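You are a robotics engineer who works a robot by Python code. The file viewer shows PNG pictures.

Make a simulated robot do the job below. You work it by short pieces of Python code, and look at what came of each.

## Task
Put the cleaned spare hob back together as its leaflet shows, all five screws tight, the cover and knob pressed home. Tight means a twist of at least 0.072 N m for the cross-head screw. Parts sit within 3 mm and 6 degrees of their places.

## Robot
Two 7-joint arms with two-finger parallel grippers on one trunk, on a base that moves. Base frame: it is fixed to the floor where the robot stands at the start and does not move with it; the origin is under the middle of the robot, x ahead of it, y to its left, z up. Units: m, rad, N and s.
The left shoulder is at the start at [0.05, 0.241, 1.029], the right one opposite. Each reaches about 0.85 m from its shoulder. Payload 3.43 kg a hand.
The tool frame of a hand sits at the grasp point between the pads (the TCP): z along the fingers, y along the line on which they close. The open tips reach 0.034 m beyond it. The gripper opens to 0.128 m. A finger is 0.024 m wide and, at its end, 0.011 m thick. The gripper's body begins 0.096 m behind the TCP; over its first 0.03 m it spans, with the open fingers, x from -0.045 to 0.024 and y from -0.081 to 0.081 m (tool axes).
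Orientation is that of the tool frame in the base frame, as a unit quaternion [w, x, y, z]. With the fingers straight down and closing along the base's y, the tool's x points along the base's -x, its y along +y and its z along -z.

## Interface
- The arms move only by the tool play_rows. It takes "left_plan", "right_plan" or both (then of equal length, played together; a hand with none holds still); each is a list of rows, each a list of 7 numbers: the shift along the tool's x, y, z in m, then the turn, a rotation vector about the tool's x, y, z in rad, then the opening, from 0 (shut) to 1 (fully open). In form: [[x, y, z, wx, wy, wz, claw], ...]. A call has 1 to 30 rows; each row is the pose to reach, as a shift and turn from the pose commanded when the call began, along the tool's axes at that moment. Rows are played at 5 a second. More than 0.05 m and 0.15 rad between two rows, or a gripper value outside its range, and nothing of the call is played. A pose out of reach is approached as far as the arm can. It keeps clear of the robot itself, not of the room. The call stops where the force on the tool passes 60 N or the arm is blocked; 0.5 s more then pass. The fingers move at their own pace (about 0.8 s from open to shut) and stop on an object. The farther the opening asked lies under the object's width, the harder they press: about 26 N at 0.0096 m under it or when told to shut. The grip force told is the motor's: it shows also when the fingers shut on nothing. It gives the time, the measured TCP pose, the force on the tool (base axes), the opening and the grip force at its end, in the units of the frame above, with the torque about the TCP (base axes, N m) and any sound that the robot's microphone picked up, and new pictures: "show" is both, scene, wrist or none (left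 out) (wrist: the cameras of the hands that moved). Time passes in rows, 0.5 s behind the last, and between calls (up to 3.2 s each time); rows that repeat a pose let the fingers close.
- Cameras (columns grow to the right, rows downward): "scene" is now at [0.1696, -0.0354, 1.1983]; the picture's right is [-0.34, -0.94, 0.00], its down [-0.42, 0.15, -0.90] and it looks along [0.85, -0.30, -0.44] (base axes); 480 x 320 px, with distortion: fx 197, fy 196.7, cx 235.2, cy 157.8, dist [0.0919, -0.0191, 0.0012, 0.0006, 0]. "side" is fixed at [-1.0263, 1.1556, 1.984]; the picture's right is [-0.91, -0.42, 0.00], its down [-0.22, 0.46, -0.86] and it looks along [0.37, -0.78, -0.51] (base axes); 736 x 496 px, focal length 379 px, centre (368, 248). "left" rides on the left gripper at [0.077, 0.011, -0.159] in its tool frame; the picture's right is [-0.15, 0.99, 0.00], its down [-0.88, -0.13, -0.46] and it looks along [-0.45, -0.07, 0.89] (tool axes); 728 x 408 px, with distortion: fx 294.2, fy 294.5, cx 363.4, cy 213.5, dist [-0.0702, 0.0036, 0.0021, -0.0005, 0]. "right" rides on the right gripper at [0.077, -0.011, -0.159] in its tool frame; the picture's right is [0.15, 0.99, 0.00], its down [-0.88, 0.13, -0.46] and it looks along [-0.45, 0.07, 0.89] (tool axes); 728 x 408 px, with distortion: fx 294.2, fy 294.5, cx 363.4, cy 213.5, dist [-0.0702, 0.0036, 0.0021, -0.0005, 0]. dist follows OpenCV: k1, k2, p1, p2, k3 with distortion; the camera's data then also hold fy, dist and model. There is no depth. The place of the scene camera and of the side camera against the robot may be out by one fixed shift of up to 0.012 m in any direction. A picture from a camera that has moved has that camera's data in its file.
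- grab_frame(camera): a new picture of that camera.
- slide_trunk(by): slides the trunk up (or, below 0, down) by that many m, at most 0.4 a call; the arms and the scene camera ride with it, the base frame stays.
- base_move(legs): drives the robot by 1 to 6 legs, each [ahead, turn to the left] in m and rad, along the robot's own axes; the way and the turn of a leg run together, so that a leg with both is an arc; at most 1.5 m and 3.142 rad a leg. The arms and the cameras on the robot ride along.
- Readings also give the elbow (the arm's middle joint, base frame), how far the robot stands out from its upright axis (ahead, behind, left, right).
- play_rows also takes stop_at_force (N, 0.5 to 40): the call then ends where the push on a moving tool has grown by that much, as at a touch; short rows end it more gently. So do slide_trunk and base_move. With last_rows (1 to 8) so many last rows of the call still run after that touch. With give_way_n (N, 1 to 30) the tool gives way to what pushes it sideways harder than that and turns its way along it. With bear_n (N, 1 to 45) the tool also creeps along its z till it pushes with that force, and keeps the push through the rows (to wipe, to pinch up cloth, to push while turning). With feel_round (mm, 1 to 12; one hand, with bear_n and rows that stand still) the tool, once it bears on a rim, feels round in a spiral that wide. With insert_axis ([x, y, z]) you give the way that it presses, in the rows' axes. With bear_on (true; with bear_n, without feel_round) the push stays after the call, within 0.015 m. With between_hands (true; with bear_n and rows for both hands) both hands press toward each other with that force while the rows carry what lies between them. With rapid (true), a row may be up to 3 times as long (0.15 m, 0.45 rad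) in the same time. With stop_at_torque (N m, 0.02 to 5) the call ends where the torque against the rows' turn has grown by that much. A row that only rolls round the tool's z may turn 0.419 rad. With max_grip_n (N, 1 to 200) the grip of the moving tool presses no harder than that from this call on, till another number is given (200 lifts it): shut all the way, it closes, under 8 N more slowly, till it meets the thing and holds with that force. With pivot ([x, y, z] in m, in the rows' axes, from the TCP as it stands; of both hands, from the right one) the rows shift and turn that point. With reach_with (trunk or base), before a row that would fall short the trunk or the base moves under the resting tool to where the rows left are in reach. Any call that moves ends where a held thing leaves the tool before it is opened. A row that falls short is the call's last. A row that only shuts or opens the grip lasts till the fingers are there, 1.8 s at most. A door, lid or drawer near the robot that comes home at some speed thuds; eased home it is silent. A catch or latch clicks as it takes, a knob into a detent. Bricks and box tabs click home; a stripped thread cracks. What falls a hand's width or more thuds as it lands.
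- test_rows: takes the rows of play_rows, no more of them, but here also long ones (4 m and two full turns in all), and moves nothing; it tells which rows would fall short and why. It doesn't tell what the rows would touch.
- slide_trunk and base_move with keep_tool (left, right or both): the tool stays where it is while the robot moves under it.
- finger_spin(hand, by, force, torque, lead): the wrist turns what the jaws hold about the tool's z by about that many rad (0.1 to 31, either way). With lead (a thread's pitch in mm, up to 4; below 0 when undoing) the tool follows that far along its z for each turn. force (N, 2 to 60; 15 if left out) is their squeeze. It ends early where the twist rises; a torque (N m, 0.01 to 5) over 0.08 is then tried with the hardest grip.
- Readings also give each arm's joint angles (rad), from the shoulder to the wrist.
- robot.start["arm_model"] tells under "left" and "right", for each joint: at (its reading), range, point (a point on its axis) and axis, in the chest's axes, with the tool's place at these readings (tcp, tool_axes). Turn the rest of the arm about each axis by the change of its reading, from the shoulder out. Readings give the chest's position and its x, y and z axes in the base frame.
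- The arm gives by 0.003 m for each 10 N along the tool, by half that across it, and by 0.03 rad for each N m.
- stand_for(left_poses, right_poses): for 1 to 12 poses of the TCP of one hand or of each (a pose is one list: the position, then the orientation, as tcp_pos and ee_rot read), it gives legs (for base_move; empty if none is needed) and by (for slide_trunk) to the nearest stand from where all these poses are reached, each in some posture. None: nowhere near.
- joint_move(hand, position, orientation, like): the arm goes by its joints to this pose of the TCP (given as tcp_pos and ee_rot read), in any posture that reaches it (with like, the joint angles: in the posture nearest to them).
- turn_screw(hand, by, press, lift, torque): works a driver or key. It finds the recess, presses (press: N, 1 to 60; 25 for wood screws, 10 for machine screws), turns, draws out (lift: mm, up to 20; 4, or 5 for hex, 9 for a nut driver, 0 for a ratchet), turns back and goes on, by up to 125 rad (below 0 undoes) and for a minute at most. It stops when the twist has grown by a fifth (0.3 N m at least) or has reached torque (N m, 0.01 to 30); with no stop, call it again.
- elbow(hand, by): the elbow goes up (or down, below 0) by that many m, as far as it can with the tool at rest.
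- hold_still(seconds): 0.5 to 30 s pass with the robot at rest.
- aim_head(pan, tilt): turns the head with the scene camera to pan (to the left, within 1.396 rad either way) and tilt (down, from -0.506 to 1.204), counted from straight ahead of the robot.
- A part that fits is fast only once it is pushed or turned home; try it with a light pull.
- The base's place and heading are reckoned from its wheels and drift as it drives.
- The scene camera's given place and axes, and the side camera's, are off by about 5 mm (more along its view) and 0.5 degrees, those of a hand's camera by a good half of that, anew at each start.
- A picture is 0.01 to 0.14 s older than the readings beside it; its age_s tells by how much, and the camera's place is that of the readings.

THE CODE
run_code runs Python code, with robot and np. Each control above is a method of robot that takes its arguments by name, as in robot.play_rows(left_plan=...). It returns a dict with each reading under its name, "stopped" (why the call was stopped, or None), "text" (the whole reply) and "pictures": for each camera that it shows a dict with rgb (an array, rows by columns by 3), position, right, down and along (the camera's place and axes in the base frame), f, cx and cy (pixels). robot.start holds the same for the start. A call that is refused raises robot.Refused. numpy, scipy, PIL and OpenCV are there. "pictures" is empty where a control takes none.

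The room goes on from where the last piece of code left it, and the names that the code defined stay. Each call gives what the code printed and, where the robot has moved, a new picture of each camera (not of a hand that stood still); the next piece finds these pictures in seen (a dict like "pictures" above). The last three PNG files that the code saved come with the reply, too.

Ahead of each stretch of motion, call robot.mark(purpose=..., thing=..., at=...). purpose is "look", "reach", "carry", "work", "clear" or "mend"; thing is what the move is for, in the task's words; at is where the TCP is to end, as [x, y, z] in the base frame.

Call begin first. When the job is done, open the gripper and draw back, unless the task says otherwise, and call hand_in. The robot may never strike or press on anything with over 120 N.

Request:
begin()

```text
The code runs in /workdir/runs/start0.
t: 0.0
left_tcp_pos: [0.4931, 0.12, 1.0298]
left_ee_rot: [0.0, 0.0, 1.0, 0.0]
left_ft_force: [-0.5, 0.3, -0.6]
left_moment: [0.0, -0.02, 0.01]
left_gripper_width: 0.128
left_grasp_force: 0.0
left_joint angles: [1.916, 0.368, -1.326, 1.26, -1.354, 2.011, -2.161]
left_elbow: [0.3274, 0.3337, 1.1339]
right_tcp_pos: [0.3738, -0.2321, 1.0633]
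right_ee_rot: [0.0, 0.001, 1.0, 0.0]
right_ft_force: [-0.9, 0.1, 0.0]
right_moment: [-0.02, -0.03, 0.02]
right_gripper_width: 0.1278
right_grasp_force: 0.0
right_joint angles: [2.201, 0.836, -1.485, 1.751, -1.012, 2.011, -2.079]
right_elbow: [0.2272, -0.4604, 1.1614]
trunk travel left (down, up): [-0.2, 0.201]
robot x, y, heading: [-0.0019, 0.0007, 0.005]
stands out: [0.541, 0.28, 0.405, 0.522]
chest position: [0.0001, 0.0006, 1.0281]
chest axes: [[1.0, 0.0, 0.0], [0.0, 1.0, 0.0], [0.0, 0.0, 1.0]]
head pan, tilt: [-0.342, 0.456]
at 0 s; pictures: scene, right, left, side
```

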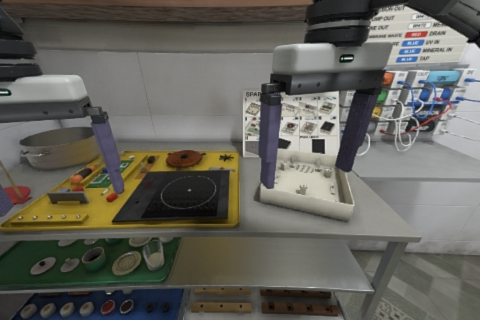

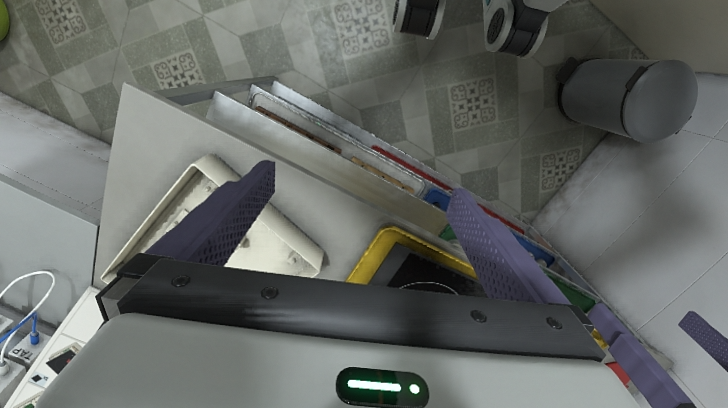

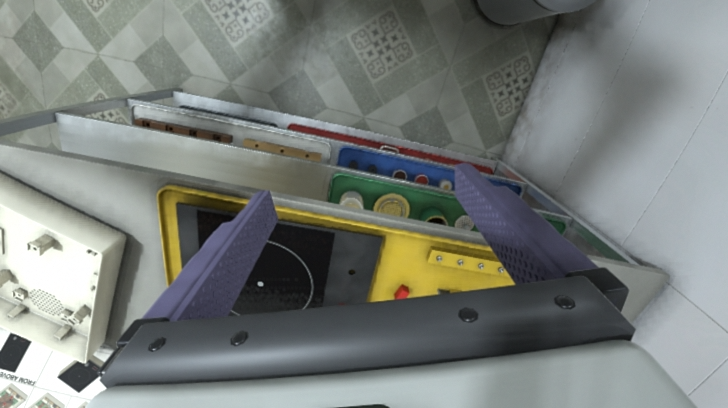

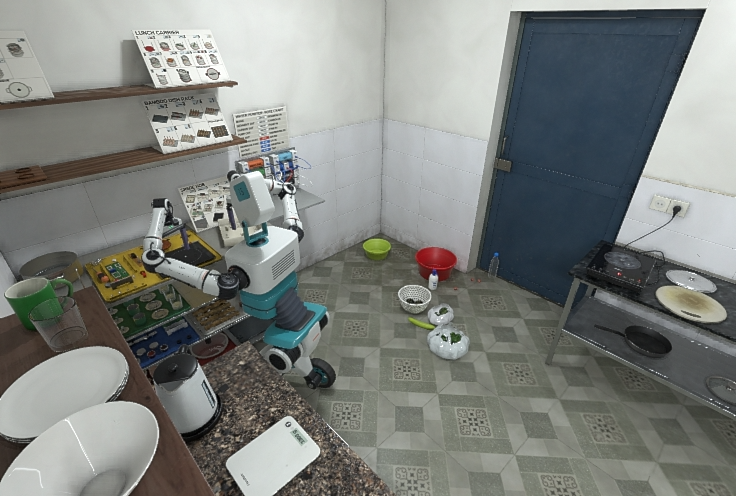

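```python
import numpy as np, cv2, json
from PIL import Image
print(robot.start.keys())
for k,v in robot.start.items():
    if k not in('pictures','text'): print(k,v)
for c,p in robot.start['pictures'].items():
    print(c,{k:(v if k!='rgb' else v.shape) for k,v in p.items()})
im=robot.start['pictures']['scene']['rgb']
Image.fromarray(im).resize((1920,1280),Image.LANCZOS).save('s0.png')
```

```text
dict_keys(['stopped', 'text', 't', 'left_tcp_pos', 'left_ee_rot', 'left_ft_force', 'left_moment', 'left_gripper_width', 'left_grasp_force', 'left_joint angles', 'left_elbow', 'right_tcp_pos', 'right_ee_rot', 'right_ft_force', 'right_moment', 'right_gripper_width', 'right_grasp_force', 'right_joint angles', 'right_elbow', 'trunk travel left (down, up)', 'robot x, y, heading', 'stands out', 'chest position', 'chest axes', 'head pan, tilt', 'pictures', 'arm_model'])
stopped None
t 0.0
left_tcp_pos [0.4931, 0.12, 1.0298]
left_ee_rot [0.0, 0.0, 1.0, 0.0]
left_ft_force [-0.5, 0.3, -0.6]
left_moment [0.0, -0.02, 0.01]
left_gripper_width 0.128
left_grasp_force 0.0
left_joint angles [1.916, 0.368, -1.326, 1.26, -1.354, 2.011, -2.161]
left_elbow [0.3274, 0.3337, 1.1339]
right_tcp_pos [0.3738, -0.2321, 1.0633]
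right_ee_rot [0.0, 0.001, 1.0, 0.0]
right_ft_force [-0.9, 0.1, 0.0]
right_moment [-0.02, -0.03, 0.02]
right_gripper_width 0.1278
right_grasp_force 0.0
right_joint angles [2.201, 0.836, -1.485, 1.751, -1.012, 2.011, -2.079]
right_elbow [0.2272, -0.4604, 1.1614]
trunk travel left (down, up) [-0.2, 0.201]
robot x, y, heading [-0.0019, 0.0007, 0.005]
stands out [0.541, 0.28, 0.405, 0.522]
chest position [0.0001, 0.0006, 1.0281]
chest axes [[1.0, 0.0, 0.0], [0.0, 1.0, 0.0], [0.0, 0.0, 1.0]]
head pan, tilt [-0.342, 0.456]
arm_model {'left': {'at': [1.9155, 0.36861, -1.32697, 1.2603, -1.35403, 2.00992, -2.16072], 'range': [[-1.15192, 2.96706], [-0.40143, 2.56563], [-2.56563, 2.56563], [0.03491, 2.51327], [-2.86234, 2.86234], [-2.00713, 2.00713], [-3.00197, 3.00197]], 'point': [[0.05, 0.1768, 0.0], [0.05, 0.2412, 0.0], [0.1316, 0.2747, 0.0293], [0.3271, 0.3348, 0.1046], [0.3907, 0.275, 0.1494], [0.4935, 0.1216, 0.2361], [0.4935, 0.1216, 0.1811]], 'axis': [[0.0, -1.0, 0.0], [-0.3379, 0.0, 0.9412], [-0.8779, -0.3604, -0.3152], [0.4099, -0.2253, -0.8839], [-0.504, 0.7518, -0.4253], [0.8306, 0.5568, -0.0001], [0.0, 0.0001, 1.0]], 'slides': [False, False, False, False, False, False, False], 'tcp': [0.4935, 0.1216, 0.0001], 'tool_axes': [[-1.0, -0.0006, 0.0], [-0.0006, 1.0, -0.0001], [0.0, -0.0001, -1.0]]}, 'right': {'at': [2.20103, 0.83601, -1.48493, 1.75004, -1.01264, 2.00992, -2.07869], 'range': [[-1.15192, 2.96706], [-0.40143, 2.56563], [-2.56563, 2.56563], [0.03491, 2.51327], [-2.86234, 2.86234], [-2.00713, 2.00713], [-3.00197, 3.00197]], 'point': [[0.05, -0.1767, 0.0], [0.05, -0.2411, 0.0], [0.1004, -0.3102, 0.0367], [0.2288, -0.4578, 0.1326], [0.2838, -0.3942, 0.1831], [0.3738, -0.2331, 0.2701], [0.3739, -0.2331, 0.2151]], 'axis': [[0.0, -1.0, 0.0], [0.5893, 0.0, -0.8079], [0.5417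, -0.742, 0.3951], [-0.6386, -0.0576, 0.7674], [0.4413, 0.7896, 0.4264], [-0.873, 0.4878, 0.0003], [0.0004, 0.0013, -1.0]], 'slides': [False, False, False, False, False, False, False], 'tcp': [0.3739, -0.2328, 0.0341], 'tool_axes': [[-1.0, 0.0017, -0.0004], [0.0016, 1.0, 0.0013], [0.0004, 0.0013, -1.0]]}}
scene {'position': array([ 0.1696, -0.0354,  1.1983]), 'right': array([-0.3351, -0.9422,  0.    ]), 'down': array([-0.4152,  0.1477, -0.8977]), 'along': array([ 0.8457, -0.3008, -0.4407]), 'f': 197.0, 'cx': 235.2, 'cy': 157.8, 'fy': 196.7, 'dist': array([ 0.0919, -0.0191,  0.0012,  0.0006,  0.    ]), 'model': 'radial', 'age_s': 0.045, 'rgb': (320, 480, 3)}
right {'position': array([ 0.2978, -0.2449,  1.2222]), 'right': array([-0.144 ,  0.9896,  0.0034]), 'down': array([0.8808, 0.1266, 0.4565]), 'along': array([ 0.4512,  0.0687, -0.8897]), 'f': 294.2, 'cx': 363.4, 'cy': 213.5, 'fy': 294.5, 'dist': array([-0.0702,  0.0036,  0.0021, -0.0005,  0.    ]), 'model': 'radial', 'age_s': 0.036, 'rgb': (408, 728, 3)}
left {'position': array([0.4162, 0.1328, 1.1886]), 'right': array([ 0.1455,  0.9893, -0.001 ]), 'down': array([ 0.8809, -0.129 ,  0.4552]), 'along': array([ 0.4502, -0.0672, -0.8903]), 'f': 294.2, 'cx': 363.4, 'cy': 213.5, 'fy': 294.5, 'dist': array([-0.0702,  0.0036,  0.0021, -0.0005,  0.    ]), 'model': 'radial', 'age_s': 0.017, 'rgb': (408, 728, 3)}
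side {'position': array([-1.0263,  1.1556,  1.984 ]), 'right': array([-0.9053, -0.4248,  0.    ]), 'down': array([-0.2167,  0.4619, -0.86  ]), 'along': array([ 0.3653, -0.7786, -0.5102]), 'f': 379.3, 'cx': 368.0, 'cy': 248.0, 'age_s': 0.116, 'rgb': (496, 736, 3)}
at 0 s; pictures: s0.png
```

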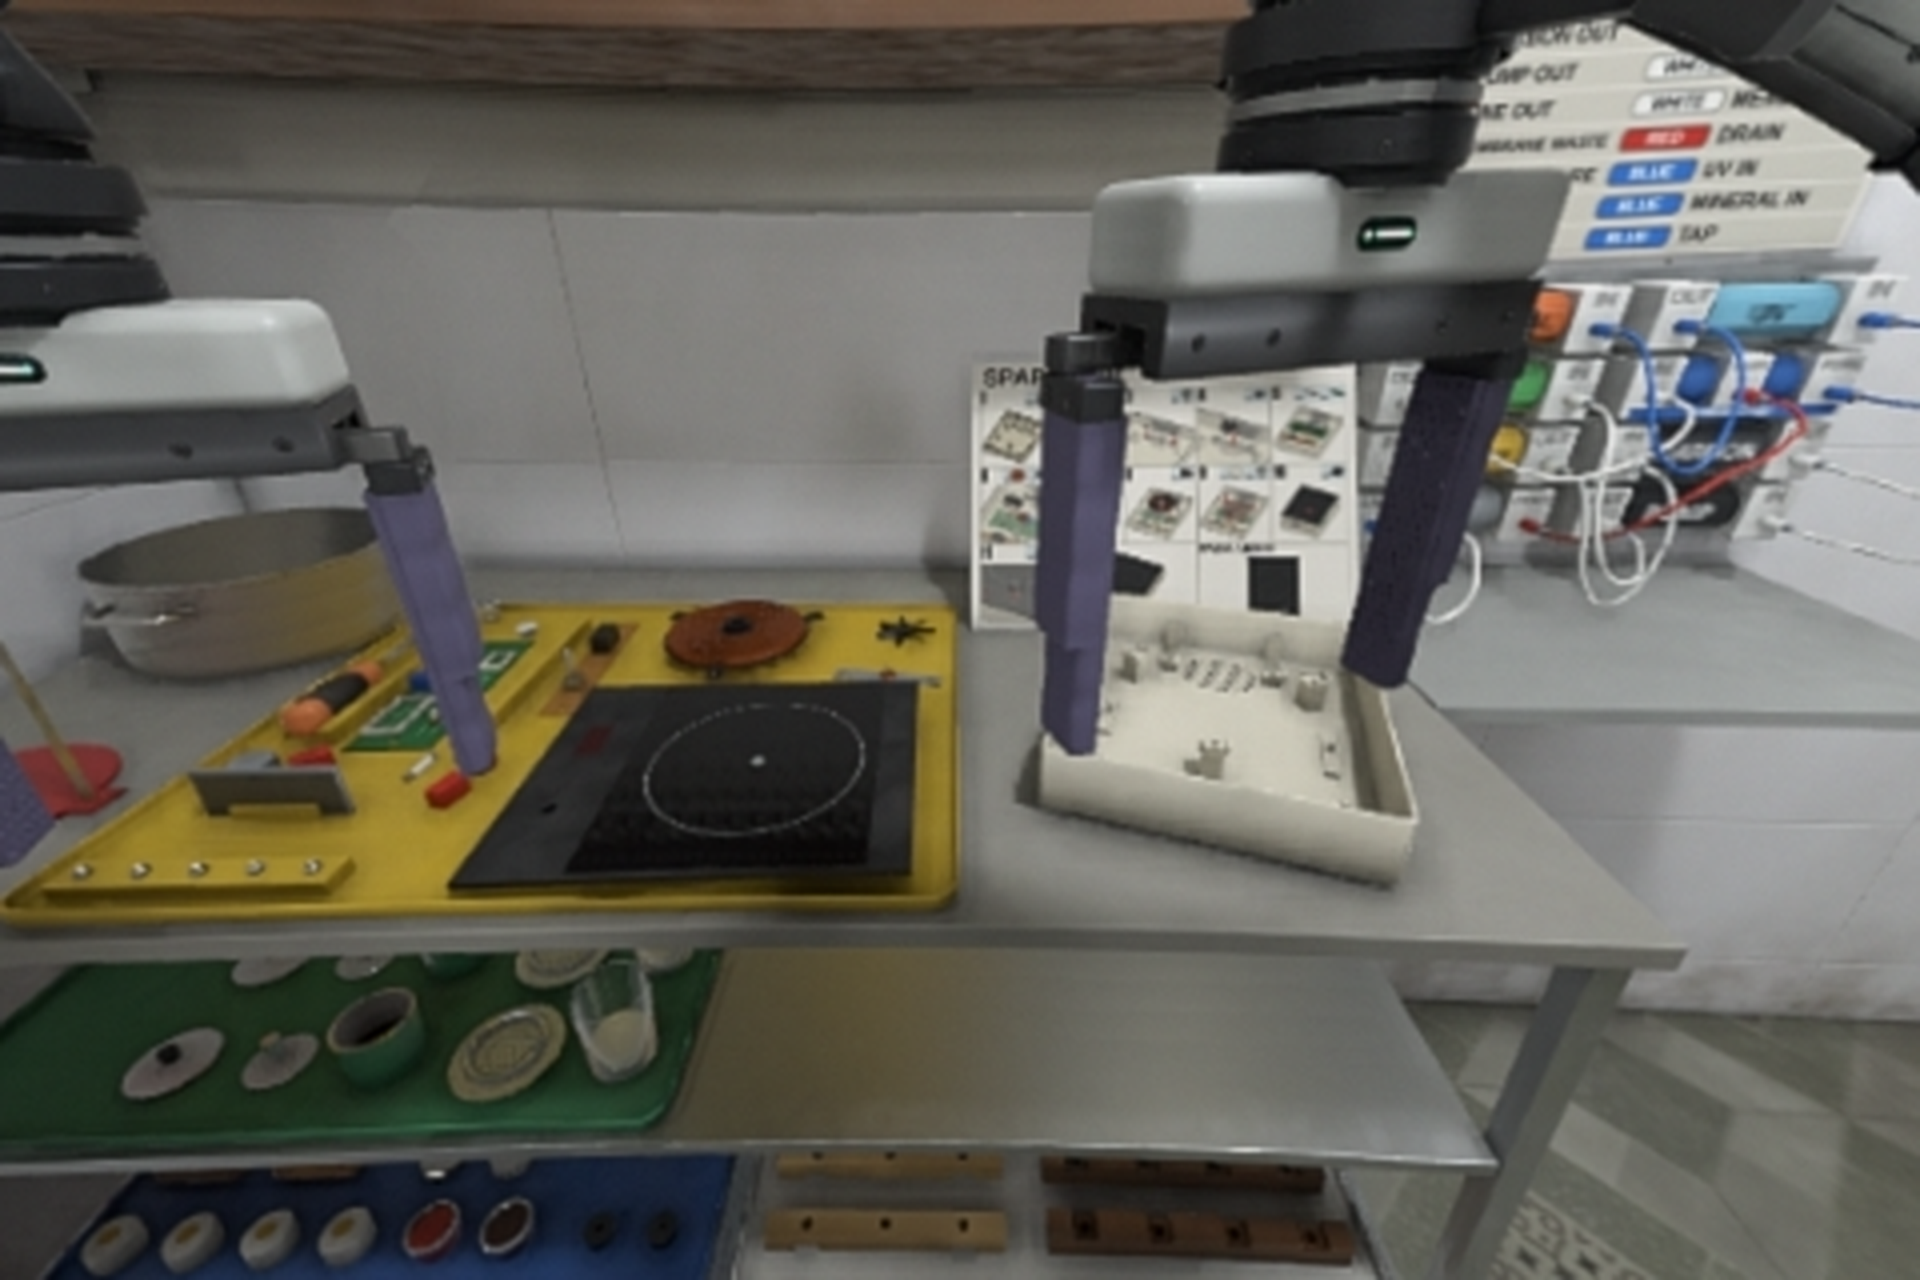

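```python
from scipy.spatial.transform import Rotation as Rot
from scipy.optimize import least_squares
np.set_printoptions(precision=4,suppress=True,linewidth=160)
def K_(p): return np.array([[p['f'],0,p['cx']],[0,p.get('fy',p['f']),p['cy']],[0,0,1.]])
def D_(p): return np.array(p.get('dist',np.zeros(5)),float)
def Rc(p):
    M=np.array([p['right'],p['down'],p['along']]).T
    u,s,vt=np.linalg.svd(M); return u@vt
def ray(p,uv):
    n=cv2.undistortPointsIter(np.array([[uv]],float),K_(p),D_(p),None,None,(3,100,1e-10))[0,0]
    d=Rc(p)@np.array([n[0],n[1],1.]); return d/np.linalg.norm(d)
def proj(p,X):
    X=np.atleast_2d(np.array(X,float)); Xc=(X-p['position'])@Rc(p)
    return cv2.projectPoints(Xc,np.zeros(3),np.zeros(3),K_(p),D_(p))[0][:,0]
def onz(p,uv,z):
    d=ray(p,uv); o=np.array(p['position']); return o+d*(z-o[2])/d[2]
def tri(*obs):
    A=np.zeros((3,3));b=np.zeros(3)
    for p,uv in obs:
        d=ray(p,uv);M=np.eye(3)-np.outer(d,d);A+=M;b+=M@p['position']
    X=np.linalg.solve(A,b)
    return X,[round(float(np.linalg.norm(proj(p,X)[0]-uv)),1) for p,uv in obs]
def crop(p,x0,y0,x1,y1,s=4,name='c.png',grid=20,gam=1.0):
    im=p['rgb'] if isinstance(p,dict) else p
    c=im[y0:y1,x0:x1]
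    c=cv2.resize(c,None,fx=s,fy=s,interpolation=cv2.INTER_CUBIC)
    if gam!=1: c=(255*(c/255.)**gam).astype(np.uint8)
    c=np.ascontiguousarray(c)
    if grid:
        for x in range((x0//grid+1)*grid,x1,grid):
            X=int((x-x0+.5)*s); cv2.line(c,(X,0),(X,8),(255,0,255),1); cv2.putText(c,str(x),(X-12,20),0,.4,(255,0,255),1)
        for y in range((y0//grid+1)*grid,y1,grid):
            Y=int((y-y0+.5)*s); cv2.line(c,(0,Y),(8,Y),(255,0,255),1); cv2.putText(c,str(y),(10,Y+4),0,.4,(255,0,255),1)
    Image.fromarray(c).save(name); return c
P0=robot.start['pictures']
S,L,Rr,SD=P0['scene'],P0['left'],P0['right'],P0['side']
print('table corner',tri((S,(421,237)),(Rr,(124,82))))
print('tray corner',tri((S,(238,224)),(Rr,(382,227)),(L,(160,186))))
print('hob dot',tri((S,(189.3,190)),(L,(260,284))))
print('cover hole',tri((S,(136.6,201.3)),(L,(352,272))))
print('base corner',tri((S,(354,205)),(Rr,(207,153))))
crop(SD,60,140,340,340,6,'a.png')
crop(L,0,150,728,408,2,'b.png')
```

```text
table corner (array([ 0.3532, -0.5421,  0.8334]), [1.6, 2.2])
tray corner (array([ 0.5251, -0.1753,  0.8154]), [3.0, 3.4, 3.7])
hob dot (array([ 0.6918, -0.0704,  0.839 ]), [0.5, 1.0])
cover hole (array([0.6887, 0.074 , 0.839 ]), [0.7, 1.2])
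base corner (array([ 0.4098, -0.3979,  0.9123]), [3.0, 4.9])
at 0 s; pictures: a.png, b.png
```

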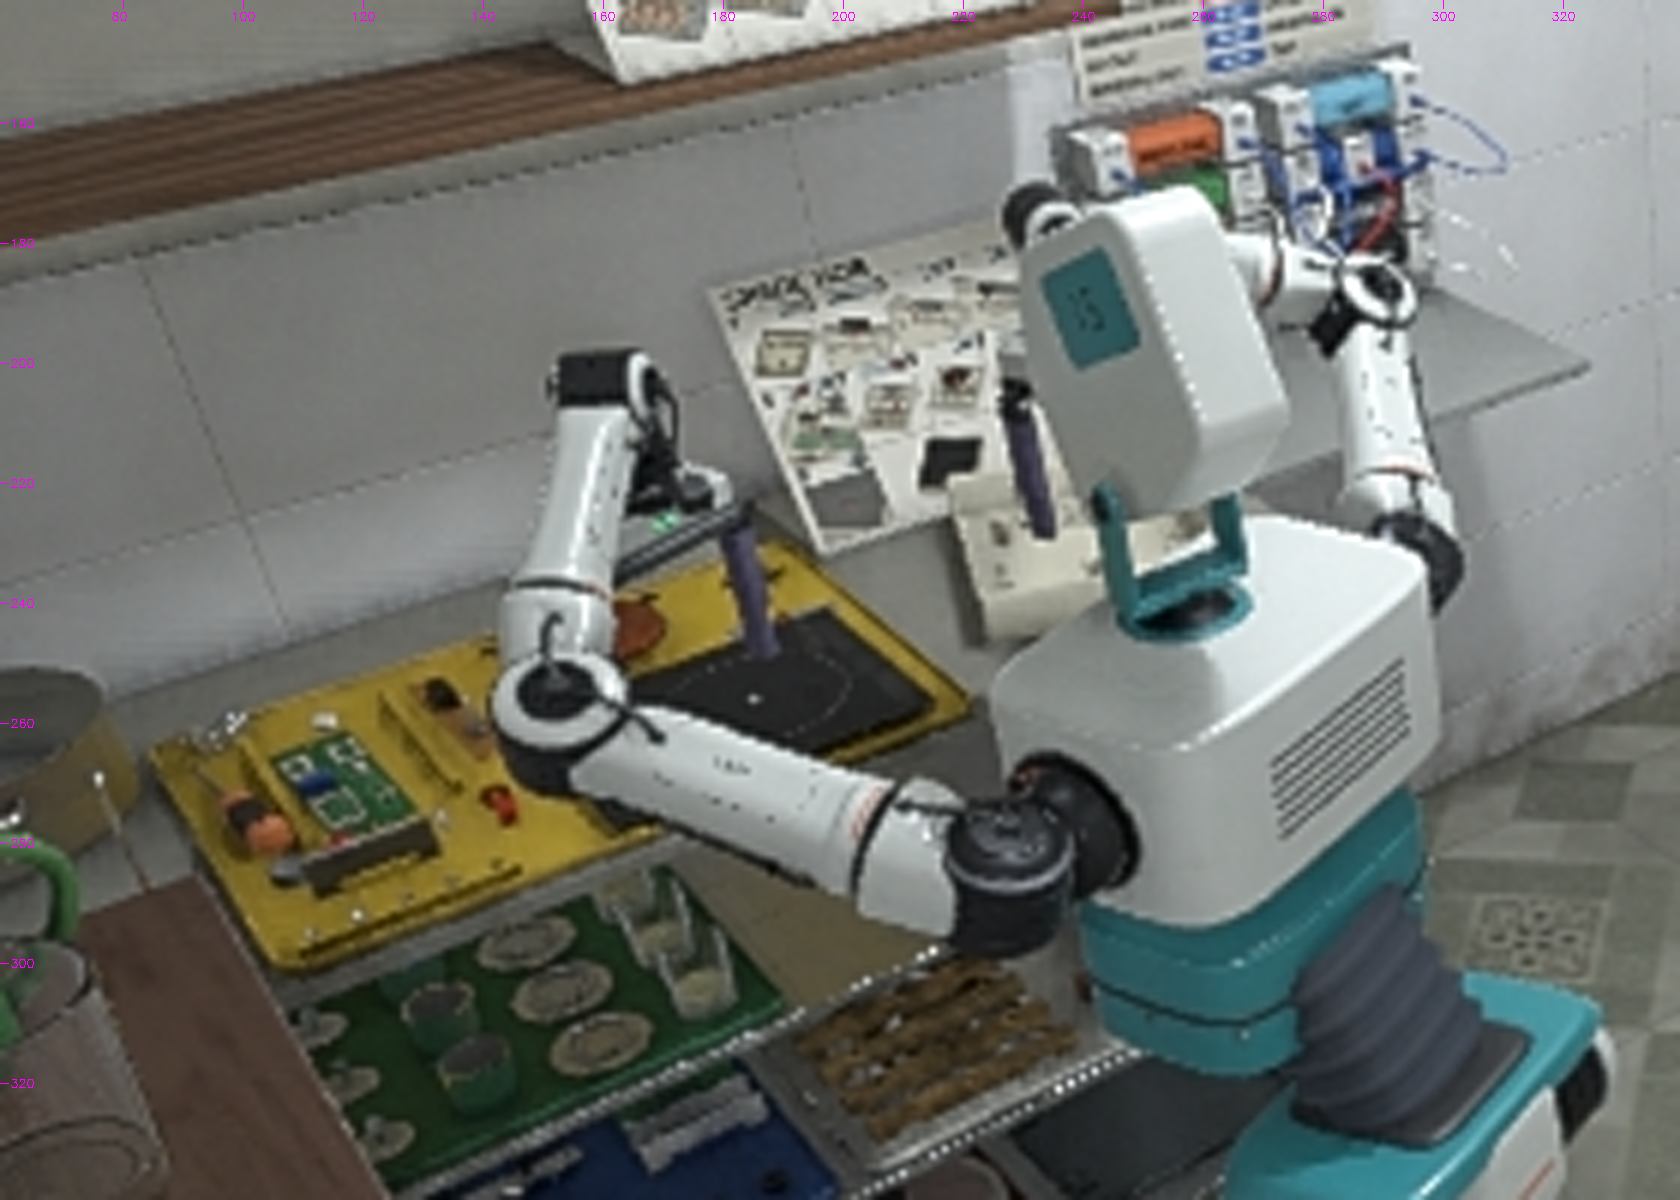

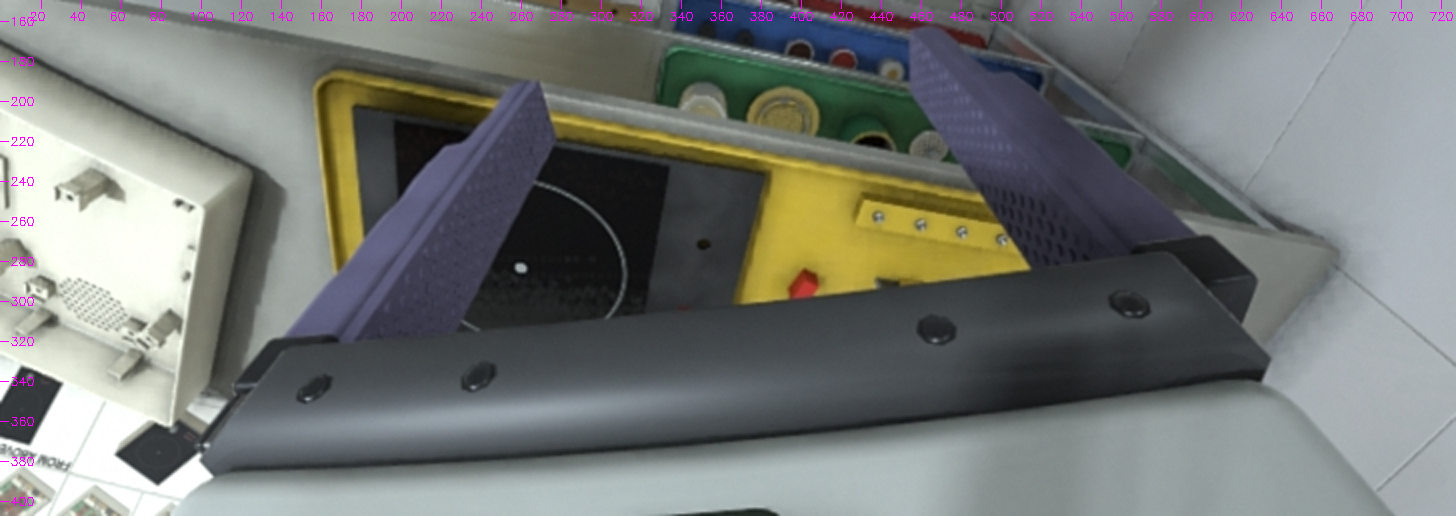

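```python
z=0.83
for n,uv in dict(tc=(421,237),edgeL=(0,233),trayFR=(238,226),trayFL=(1,228),trayBR=(238,151),trayBL=(110,152),leafBL=(243,157),baseFL=(261,202),baseFR=(349,221),screw1=(78,217),screw5=(20,218),fan=(226,158),coil=(185,158),drv=(85,175),board=(108,176),knob=(111,197)).items():
    print(n,onz(S,uv,z))
print('leaf TL',tri((S,(243,90.5)),(SD,(177.3,186.5))))
print('leaf BL',tri((S,(243,157)),(SD,(196,232))))
print('dot',tri((S,(189.3,190)),(SD,(185,255.5))))
def ortho(p,z,c,ang,w,h,res=0.001,name=None):
    # top view: up = direction ang, centre c
    f=np.array([np.cos(ang),np.sin(ang)]); r=np.array([f[1],-f[0]])
    W,H=int(w/res),int(h/res)
    u,v=np.meshgrid((np.arange(W)-W/2)*res,(H/2-np.arange(H))*res)
    X=np.stack([c[0]+u*r[0]+v*f[0],c[1]+u*r[1]+v*f[1],np.full_like(u,z)],-1).reshape(-1,3)
    Xc=(X-p['position'])@Rc(p); n=Xc[:,:2]/Xc[:,2:]
    k=D_(p); r2=(n**2).sum(1); rad=1+k[0]*r2+k[1]*r2**2
    xd=n[:,0]*rad+2*k[2]*n[:,0]*n[:,1]+k[3]*(r2+2*n[:,0]**2); yd=n[:,1]*rad+k[2]*(r2+2*n[:,1]**2)+2*k[3]*n[:,0]*n[:,1]
    mx=(xd*p['f']+p['cx']).reshape(H,W).astype(np.float32); my=(yd*p.get('fy',p['f'])+p['cy']).reshape(H,W).astype(np.float32)
    bad=((Xc[:,2]<=0)|(r2>4)).reshape(H,W); mx[bad]=-10
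    im=cv2.remap(p['rgb'],mx,my,cv2.INTER_CUBIC)
    if name: Image.fromarray(im).save(name)
    return im
ortho(S,0.835,(0.72,-0.1),-0.342,1.4,0.8,0.001,'a.png');
crop(S,235,80,360,170,10,'b.png');
```

```text
tc [ 0.3566 -0.5447  0.83  ]
edgeL [0.6909 0.3479 0.83  ]
trayFR [ 0.5135 -0.165   0.83  ]
trayFL [0.7098 0.3553 0.83  ]
trayBR [ 0.9386 -0.3225  0.83  ]
trayBL [1.115  0.2095 0.83  ]
leafBL [ 0.8726 -0.3208  0.83  ]
baseFL [ 0.5773 -0.2597  0.83  ]
baseFR [ 0.4413 -0.4353  0.83  ]
screw1 [0.6884 0.2058 0.83  ]
screw5 [0.7361 0.3339 0.83  ]
fan [ 0.8877 -0.2495  0.83  ]
coil [ 0.9456 -0.087   0.83  ]
drv [0.9244 0.2506 0.83  ]
board [0.8899 0.1778 0.83  ]
knob [0.7523 0.1461 0.83  ]
leaf TL (array([ 1.0472, -0.3899,  1.0806]), [1.6, 1.1])
leaf BL (array([ 0.9045, -0.3339,  0.8157]), [0.5, 0.4])
dot (array([ 0.7065, -0.0721,  0.8346]), [1.1, 0.6])
at 0 s; pictures: a.png, b.png
```

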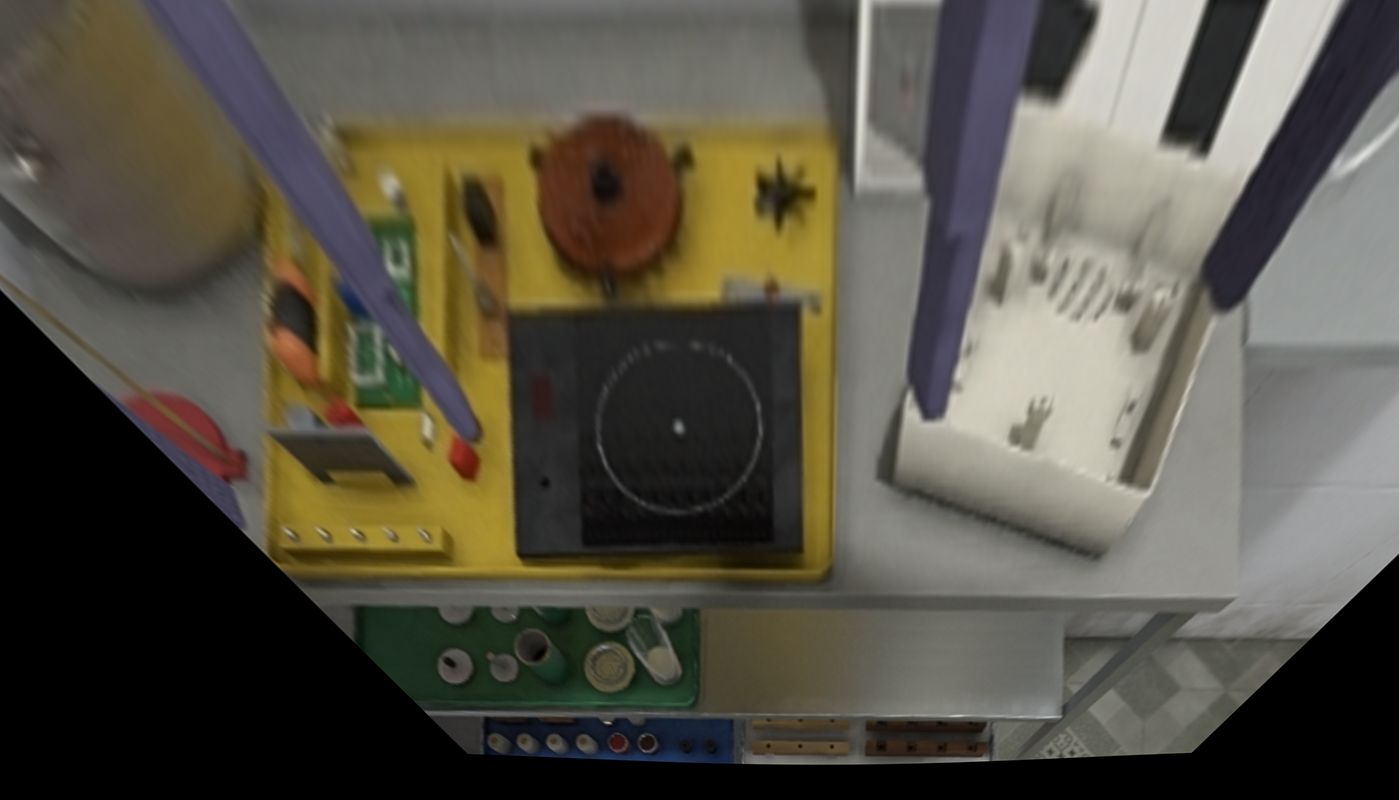

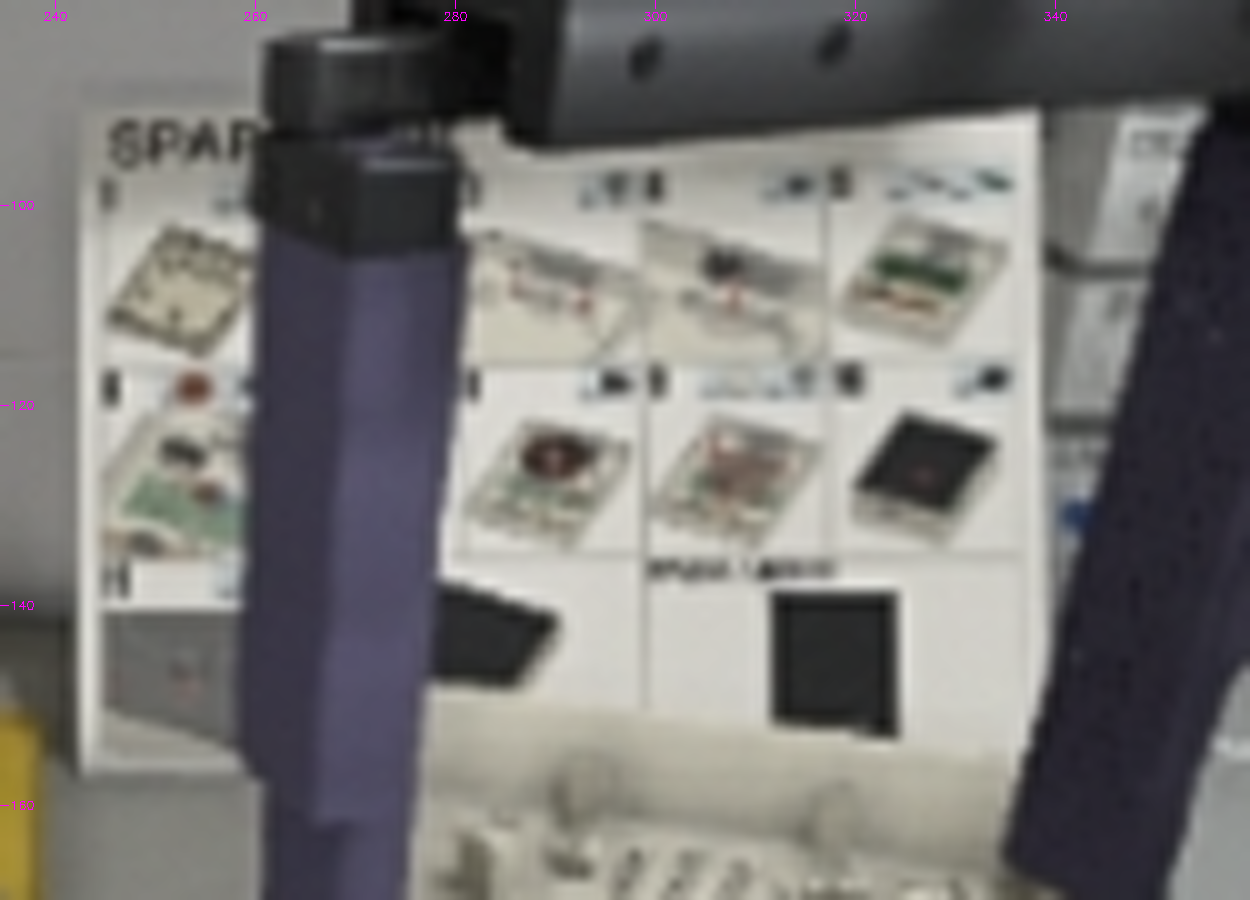

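```python
crop(Rr,330,0,620,120,5,'a.png');
crop(SD,150,240,380,420,6,'b.png');
crop(SD,0,60,300,220,5,'c.png');
for uv in [(420,38),(515,54),(535,50)]:
    print(uv,onz(Rr,uv,0.0),onz(Rr,uv,0.1))
def T(X):
    a=-0.358; X=np.array(X); return np.array([X[0]*np.cos(a)+X[1]*np.sin(a),-X[0]*np.sin(a)+X[1]*np.cos(a),X[2]])
print(T([1.0472,-0.3899,1.0806]),T([0.9045,-0.3339,0.8157]))
```

```text
(420, 38) [ 0.1723 -0.0491  0.    ] [ 0.1826 -0.0651  0.1   ]
(515, 54) [0.1625 0.3206 0.    ] [0.1736 0.2744 0.1   ]
(535, 50) [0.1343 0.3935 0.    ] [0.1477 0.3412 0.1   ]
[1.1174 0.0018 1.0806] [0.9642 0.0042 0.8157]
at 0 s; pictures: a.png, b.png, c.png
```

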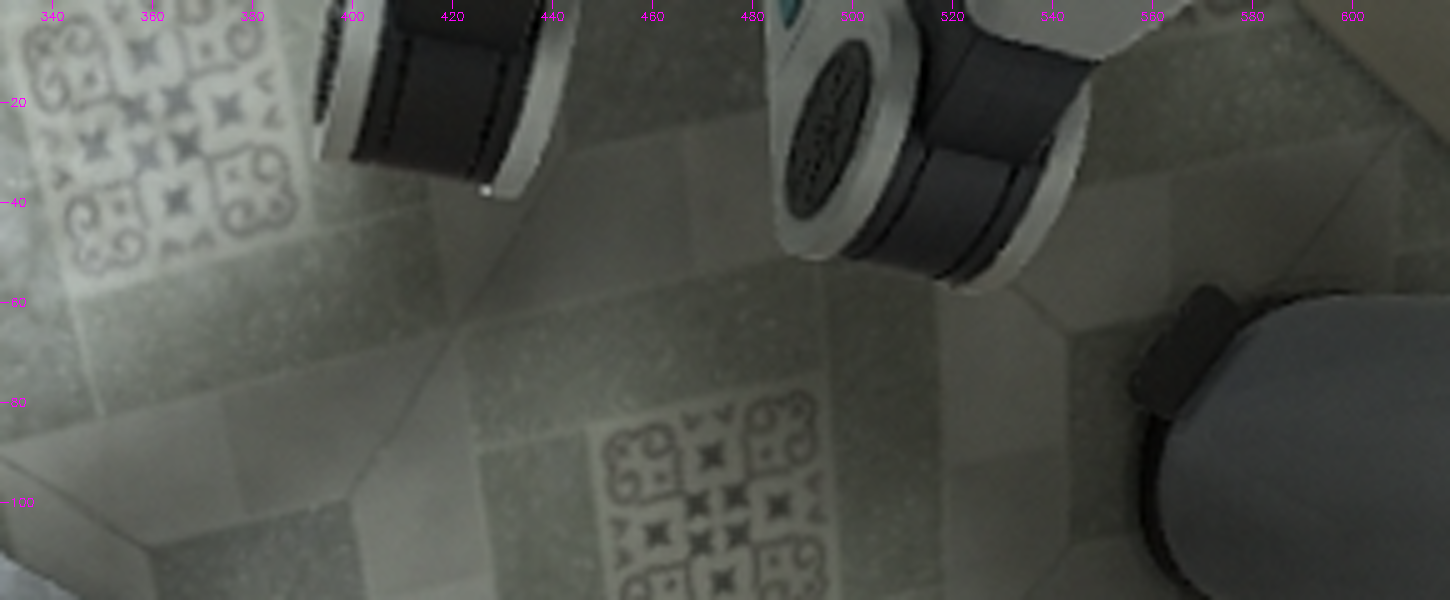

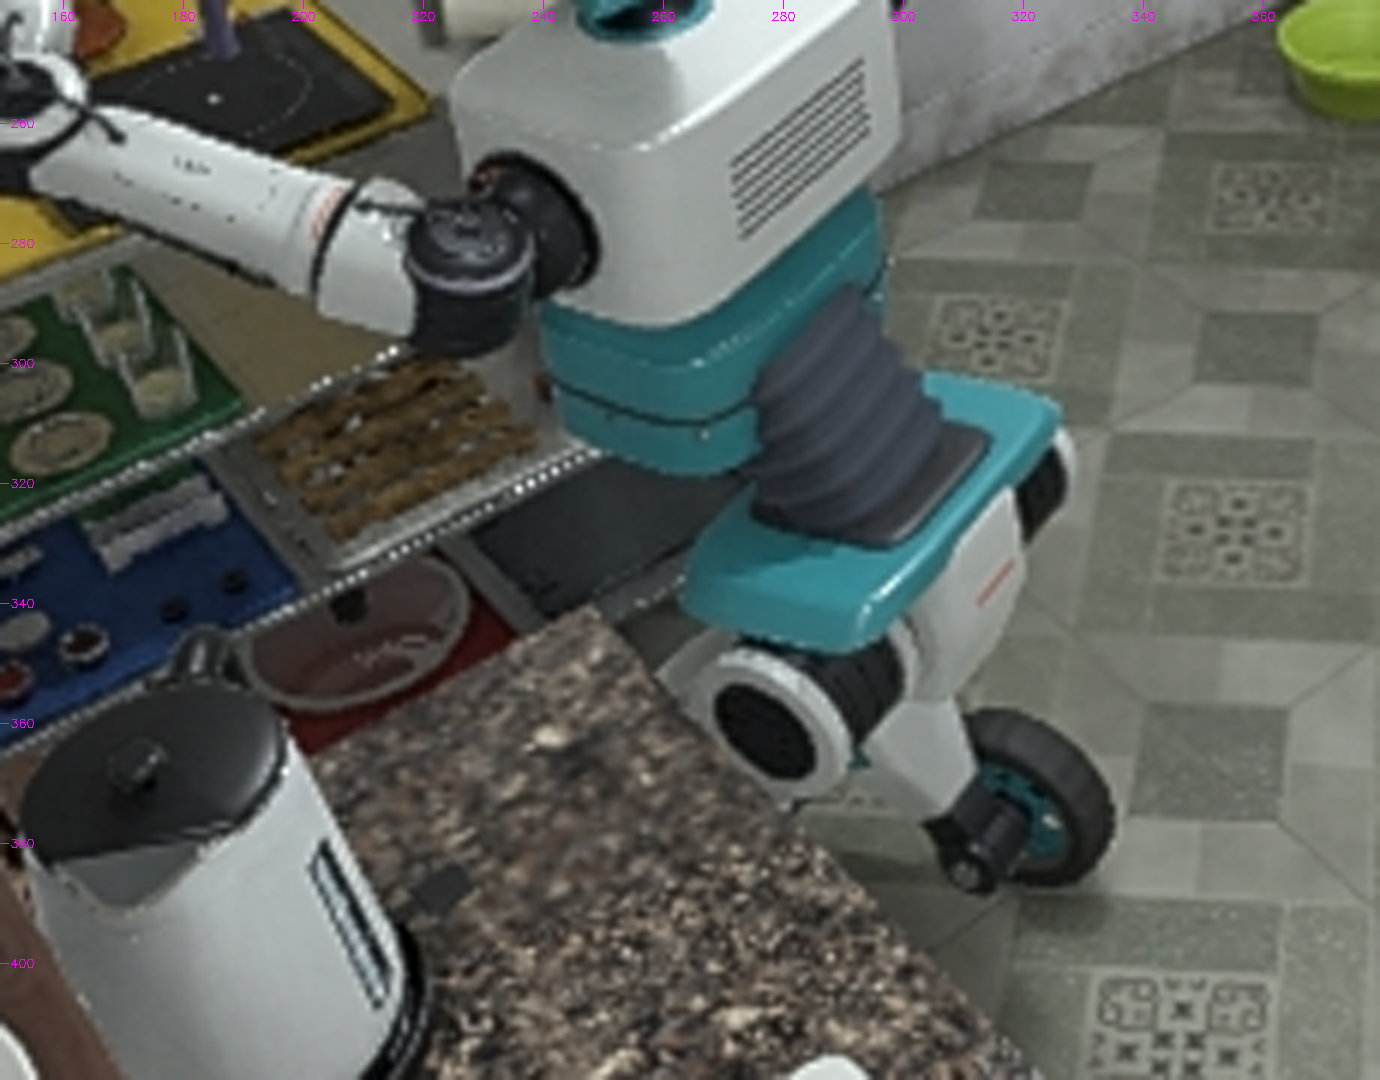

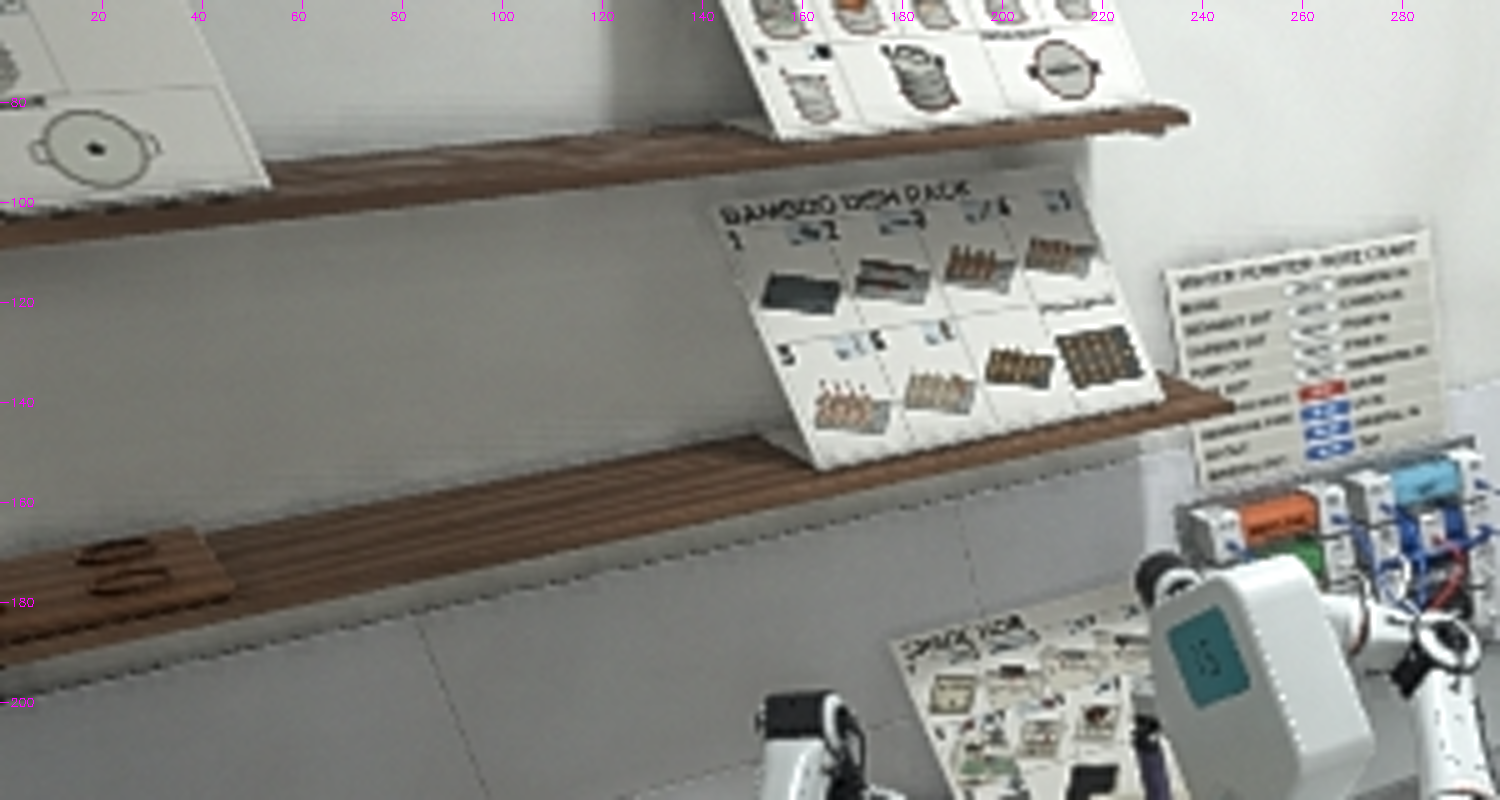

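```python
print('right wheel bottom',onz(SD,(324,387),0.0), 'centre',onz(SD,(324,373),0.1))
for zz in (0.3,0.35,0.4,0.45):
    print(zz,'kneeR',onz(Rr,(395,31),zz),onz(Rr,(430,39),zz),'kneeL',onz(Rr,(492,51),zz),onz(Rr,(524,58),zz))
for zz in (0.5,0.55,0.6,0.65,0.7):
    print(zz,'hipL',onz(SD,(277,361),zz),'pelvis BL',onz(SD,(292,340),zz),'BR',onz(SD,(325,307),zz),'FL',onz(SD,(265,337),zz))
AM=robot.start['arm_model']
def fk(h,q,links=False):
    m=AM[h]; R=np.eye(3); t=np.zeros(3); pts=[];ax=[]
    for i in range(7):
        a=np.array(m['axis'][i]);a=a/np.linalg.norm(a); p=np.array(m['point'][i])
        pts.append(R@p+t); ax.append(R@a)
        th=q[i]-m['at'][i]; Kx=np.array([[0,-a[2],a[1]],[a[2],0,-a[0]],[-a[1],a[0],0]])
        Ri=np.eye(3)+np.sin(th)*Kx+(1-np.cos(th))*Kx@Kx
        t=R@(p-Ri@p)+t; R=R@Ri
    P=R@np.array(m['tcp'])+t; Rt=R@np.array(m['tool_axes']).T
    return (P,Rt,np.array(pts),np.array(ax)) if links else (P,Rt)
def ik(h,P,Rt,q0=None,it=80,mar=0.05):
    m=AM[h]; rg=np.array(m['range']); lo,hi=rg[:,0]+mar,rg[:,1]-mar
    q=np.clip(np.array(m['at'] if q0 is None else q0,float),lo,hi)
    for k in range(it):
        p,R,pts,ax=fk(h,q,True)
        e=np.r_[P-p,0.3*cv2.Rodrigues(Rt@R.T)[0][:,0]]
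        if np.linalg.norm(e)<3e-4: break
        J=np.r_[np.cross(ax,p-pts).T,0.3*ax.T]
        w=np.ones(7)
        for _ in range(3):
            Jw=J*w; dq=w*(Jw.T@np.linalg.solve(Jw@Jw.T+4e-4*np.eye(6),e))
            b=((q<=lo+1e-6)&(dq<0))|((q>=hi-1e-6)&(dq>0))
            if not b.any(): break
            w[b]=0
        s=np.abs(dq).max()
        if s>0.3: dq*=0.3/s
        q=np.clip(q+dq,lo,hi)
    return q,np.linalg.norm(e)
print(fk('left',np.zeros(7),True))
def Rdown(yaw):  # yaw 0: the start orientation (camera on the robot's side)
    return Rot.from_euler('z',yaw).as_matrix()@np.diag([-1.,1,-1])
# reach map for the left arm, tool down, TCP 0.19 below the chest
for dz in (-0.19,-0.27):
  print('dz',dz)
  for x in np.arange(0.65,0.1,-0.1):
    row=''
    for y in np.arange(0.8,-0.35,-0.1):
        ok=[ik('left',np.array([x,y,dz]),Rdown(a))[1]<1e-3 for a in (0.8,0,-0.8,-1.57)]
        row+=''.join('#' if o else '.' for o in ok)+' '
    print('%.2f'%x,row)
```

```text
right wheel bottom [-0.0866 -0.1906  0.    ] centre [-0.0793 -0.2143  0.1   ]
0.3 kneeR [ 0.1969 -0.1688  0.3   ] [ 0.2011 -0.0691  0.3   ] kneeL [0.2005 0.1129 0.3   ] [0.2009 0.2118 0.3   ]
0.35 kneeR [ 0.2024 -0.1729  0.35  ] [ 0.2063 -0.0786  0.35  ] kneeL [0.2058 0.0935 0.35  ] [0.2061 0.187  0.35  ]
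0.4 kneeR [ 0.2078 -0.177   0.4   ] [ 0.2116 -0.0882  0.4   ] kneeL [0.2111 0.0741 0.4   ] [0.2114 0.1623 0.4   ]
0.45 kneeR [ 0.2133 -0.1812  0.45  ] [ 0.2168 -0.0977  0.45  ] kneeL [0.2164 0.0547 0.45  ] [0.2166 0.1375 0.45  ]
0.5 hipL [-0.0234  0.1118  0.5   ] pelvis BL [-0.0061 -0.0448  0.5   ] BR [-0.0256 -0.362   0.5   ] FL [ 0.1415 -0.0009  0.5   ]
0.55 hipL [-0.0572  0.147   0.55  ] pelvis BL [-0.0405 -0.0044  0.55  ] BR [-0.0594 -0.3109  0.55  ] FL [0.1022 0.0381 0.55  ]
0.6 hipL [-0.091   0.1822  0.6   ] pelvis BL [-0.0749  0.0361  0.6   ] BR [-0.0931 -0.2598  0.6   ] FL [0.0628 0.0771 0.6   ]
0.65 hipL [-0.1248  0.2173  0.65  ] pelvis BL [-0.1092  0.0765  0.65  ] BR [-0.1268 -0.2086  0.65  ] FL [0.0235 0.116  0.65  ]
0.7 hipL [-0.1586  0.2525  0.7   ] pelvis BL [-0.1436  0.117   0.7   ] BR [-0.1605 -0.1575  0.7   ] FL [-0.0159  0.155   0.7   ]
(array([ 0.0501,  0.2413, -0.846 ]), array([[-1.    , -0.0001,  0.    ],
       [-0.0001,  1.    ,  0.    ],
       [-0.    ,  0.    , -1.    ]]), array([[ 0.05  ,  0.1768,  0.    ],
       [ 0.05  ,  0.2412,  0.    ],
       [ 0.05  ,  0.2412, -0.0929],
       [ 0.07  ,  0.2412, -0.31  ],
       [ 0.05  ,  0.2413, -0.406 ],
       [ 0.0501,  0.2413, -0.61  ],
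       [ 0.0501,  0.2413, -0.665 ]]), array([[ 0.    , -1.    ,  0.    ],
       [ 1.    ,  0.    , -0.    ],
       [ 0.    , -0.0001,  1.    ],
       [ 0.0001, -1.    , -0.0001],
       [ 0.    , -0.0001,  1.    ],
       [ 0.0002, -1.    , -0.0001],
       [-0.    , -0.    ,  1.    ]]))
dz -0.19
0.65 .... .... .... .... .... #... ##.. .... .... .... .... .... 
0.55 .... .... .... #... ##.. ##.. ##.. ##.. ##.. .... .... .... 
0.45 .... .... #... #... ##.. ##.. ###. ###. ###. ###. .... .... 
0.35 .... #.#. #... ##.. ##.. ##.. ###. ###. ###. ###. .... .... 
0.25 ..## #.#. #... ##.. ##.. .... .... #### #### #### .... .... 
0.15 .##. #.#. #... #... .... .... .... .... #### #### .... .... 
dz -0.27
0.65 .... .... .... .... .... #... ##.. .... .... .... .... .... 
0.55 .... .... .... #... ##.. ##.. ##.. ##.. ##.. .... .... .... 
0.45 .... .... #... #... ##.. ##.. ###. ###. ###. ###. .... .... 
0.35 .... #.#. #... ##.. ##.. ##.. ###. ###. ###. ###. .... .... 
0.25 ..## #.## #... ##.. ##.. .... .... #### #### #### .... .... 
0.15 .##. #.#. #.#. #... .... .... .... .... #### #### .... ....
at 0 s; pictures: none, as the robot has not moved
```

```python
for zz in (0.75,0.85,0.95):
    print(zz,'counter corner',T(onz(SD,(249,341),zz)),'far',T(onz(SD,(203,367),zz)),'near',T(onz(SD,(393,495),zz)))
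print('bin',T(onz(Rr,(560,95),0.05)),T(onz(Rr,(660,100),0.3)))
# lower shelves' front edge vs. table edge
for nm,obsS,obsR in [('shelf1 corner',(374,291),(215,90))]:
    X,e=tri((S,obsS),(Rr,obsR)); print(nm,T(X),e)
for uv in [(421,237),(300,234),(150,232),(0,233)]:
    print(T(onz(S,uv,0.82)))
for uv in [(124,82),(260,148),(440,237)]:
    print(T(onz(Rr,uv,0.82)))
for uv in [(100,161),(360,213),(668,273)]:
    print(T(onz(L,uv,0.82)))
crop(Rr,80,60,560,300,3,'a.png');
```

```text
0.75 counter corner [-0.0915  0.2274  0.75  ] far [-0.0933  0.4407  0.75  ] near [-0.9841  0.243   0.75  ]
0.85 counter corner [-0.1948  0.2676  0.85  ] far [-0.1964  0.4636  0.85  ] near [-1.0151  0.2819  0.85  ]
0.95 counter corner [-0.2981  0.3077  0.95  ] far [-0.2996  0.4864  0.95  ] near [-1.0461  0.3207  0.95  ]
bin [0.0711 0.5872 0.05  ] [-0.0394  0.7417  0.3   ]
shelf1 corner [ 0.5447 -0.364   0.596 ] [1.4, 1.6]
[ 0.5345 -0.3964  0.82  ]
[ 0.528  -0.1238  0.82  ]
[0.5294 0.2391 0.82  ]
[0.5348 0.5826 0.82  ]
[ 0.525  -0.3952  0.82  ]
[ 0.5241 -0.2003  0.82  ]
[0.5228 0.1043 0.82  ]
[ 0.5239 -0.06    0.82  ]
[0.5278 0.3047 0.82  ]
[0.5277 0.85   0.82  ]
at 0 s; pictures: a.png
```

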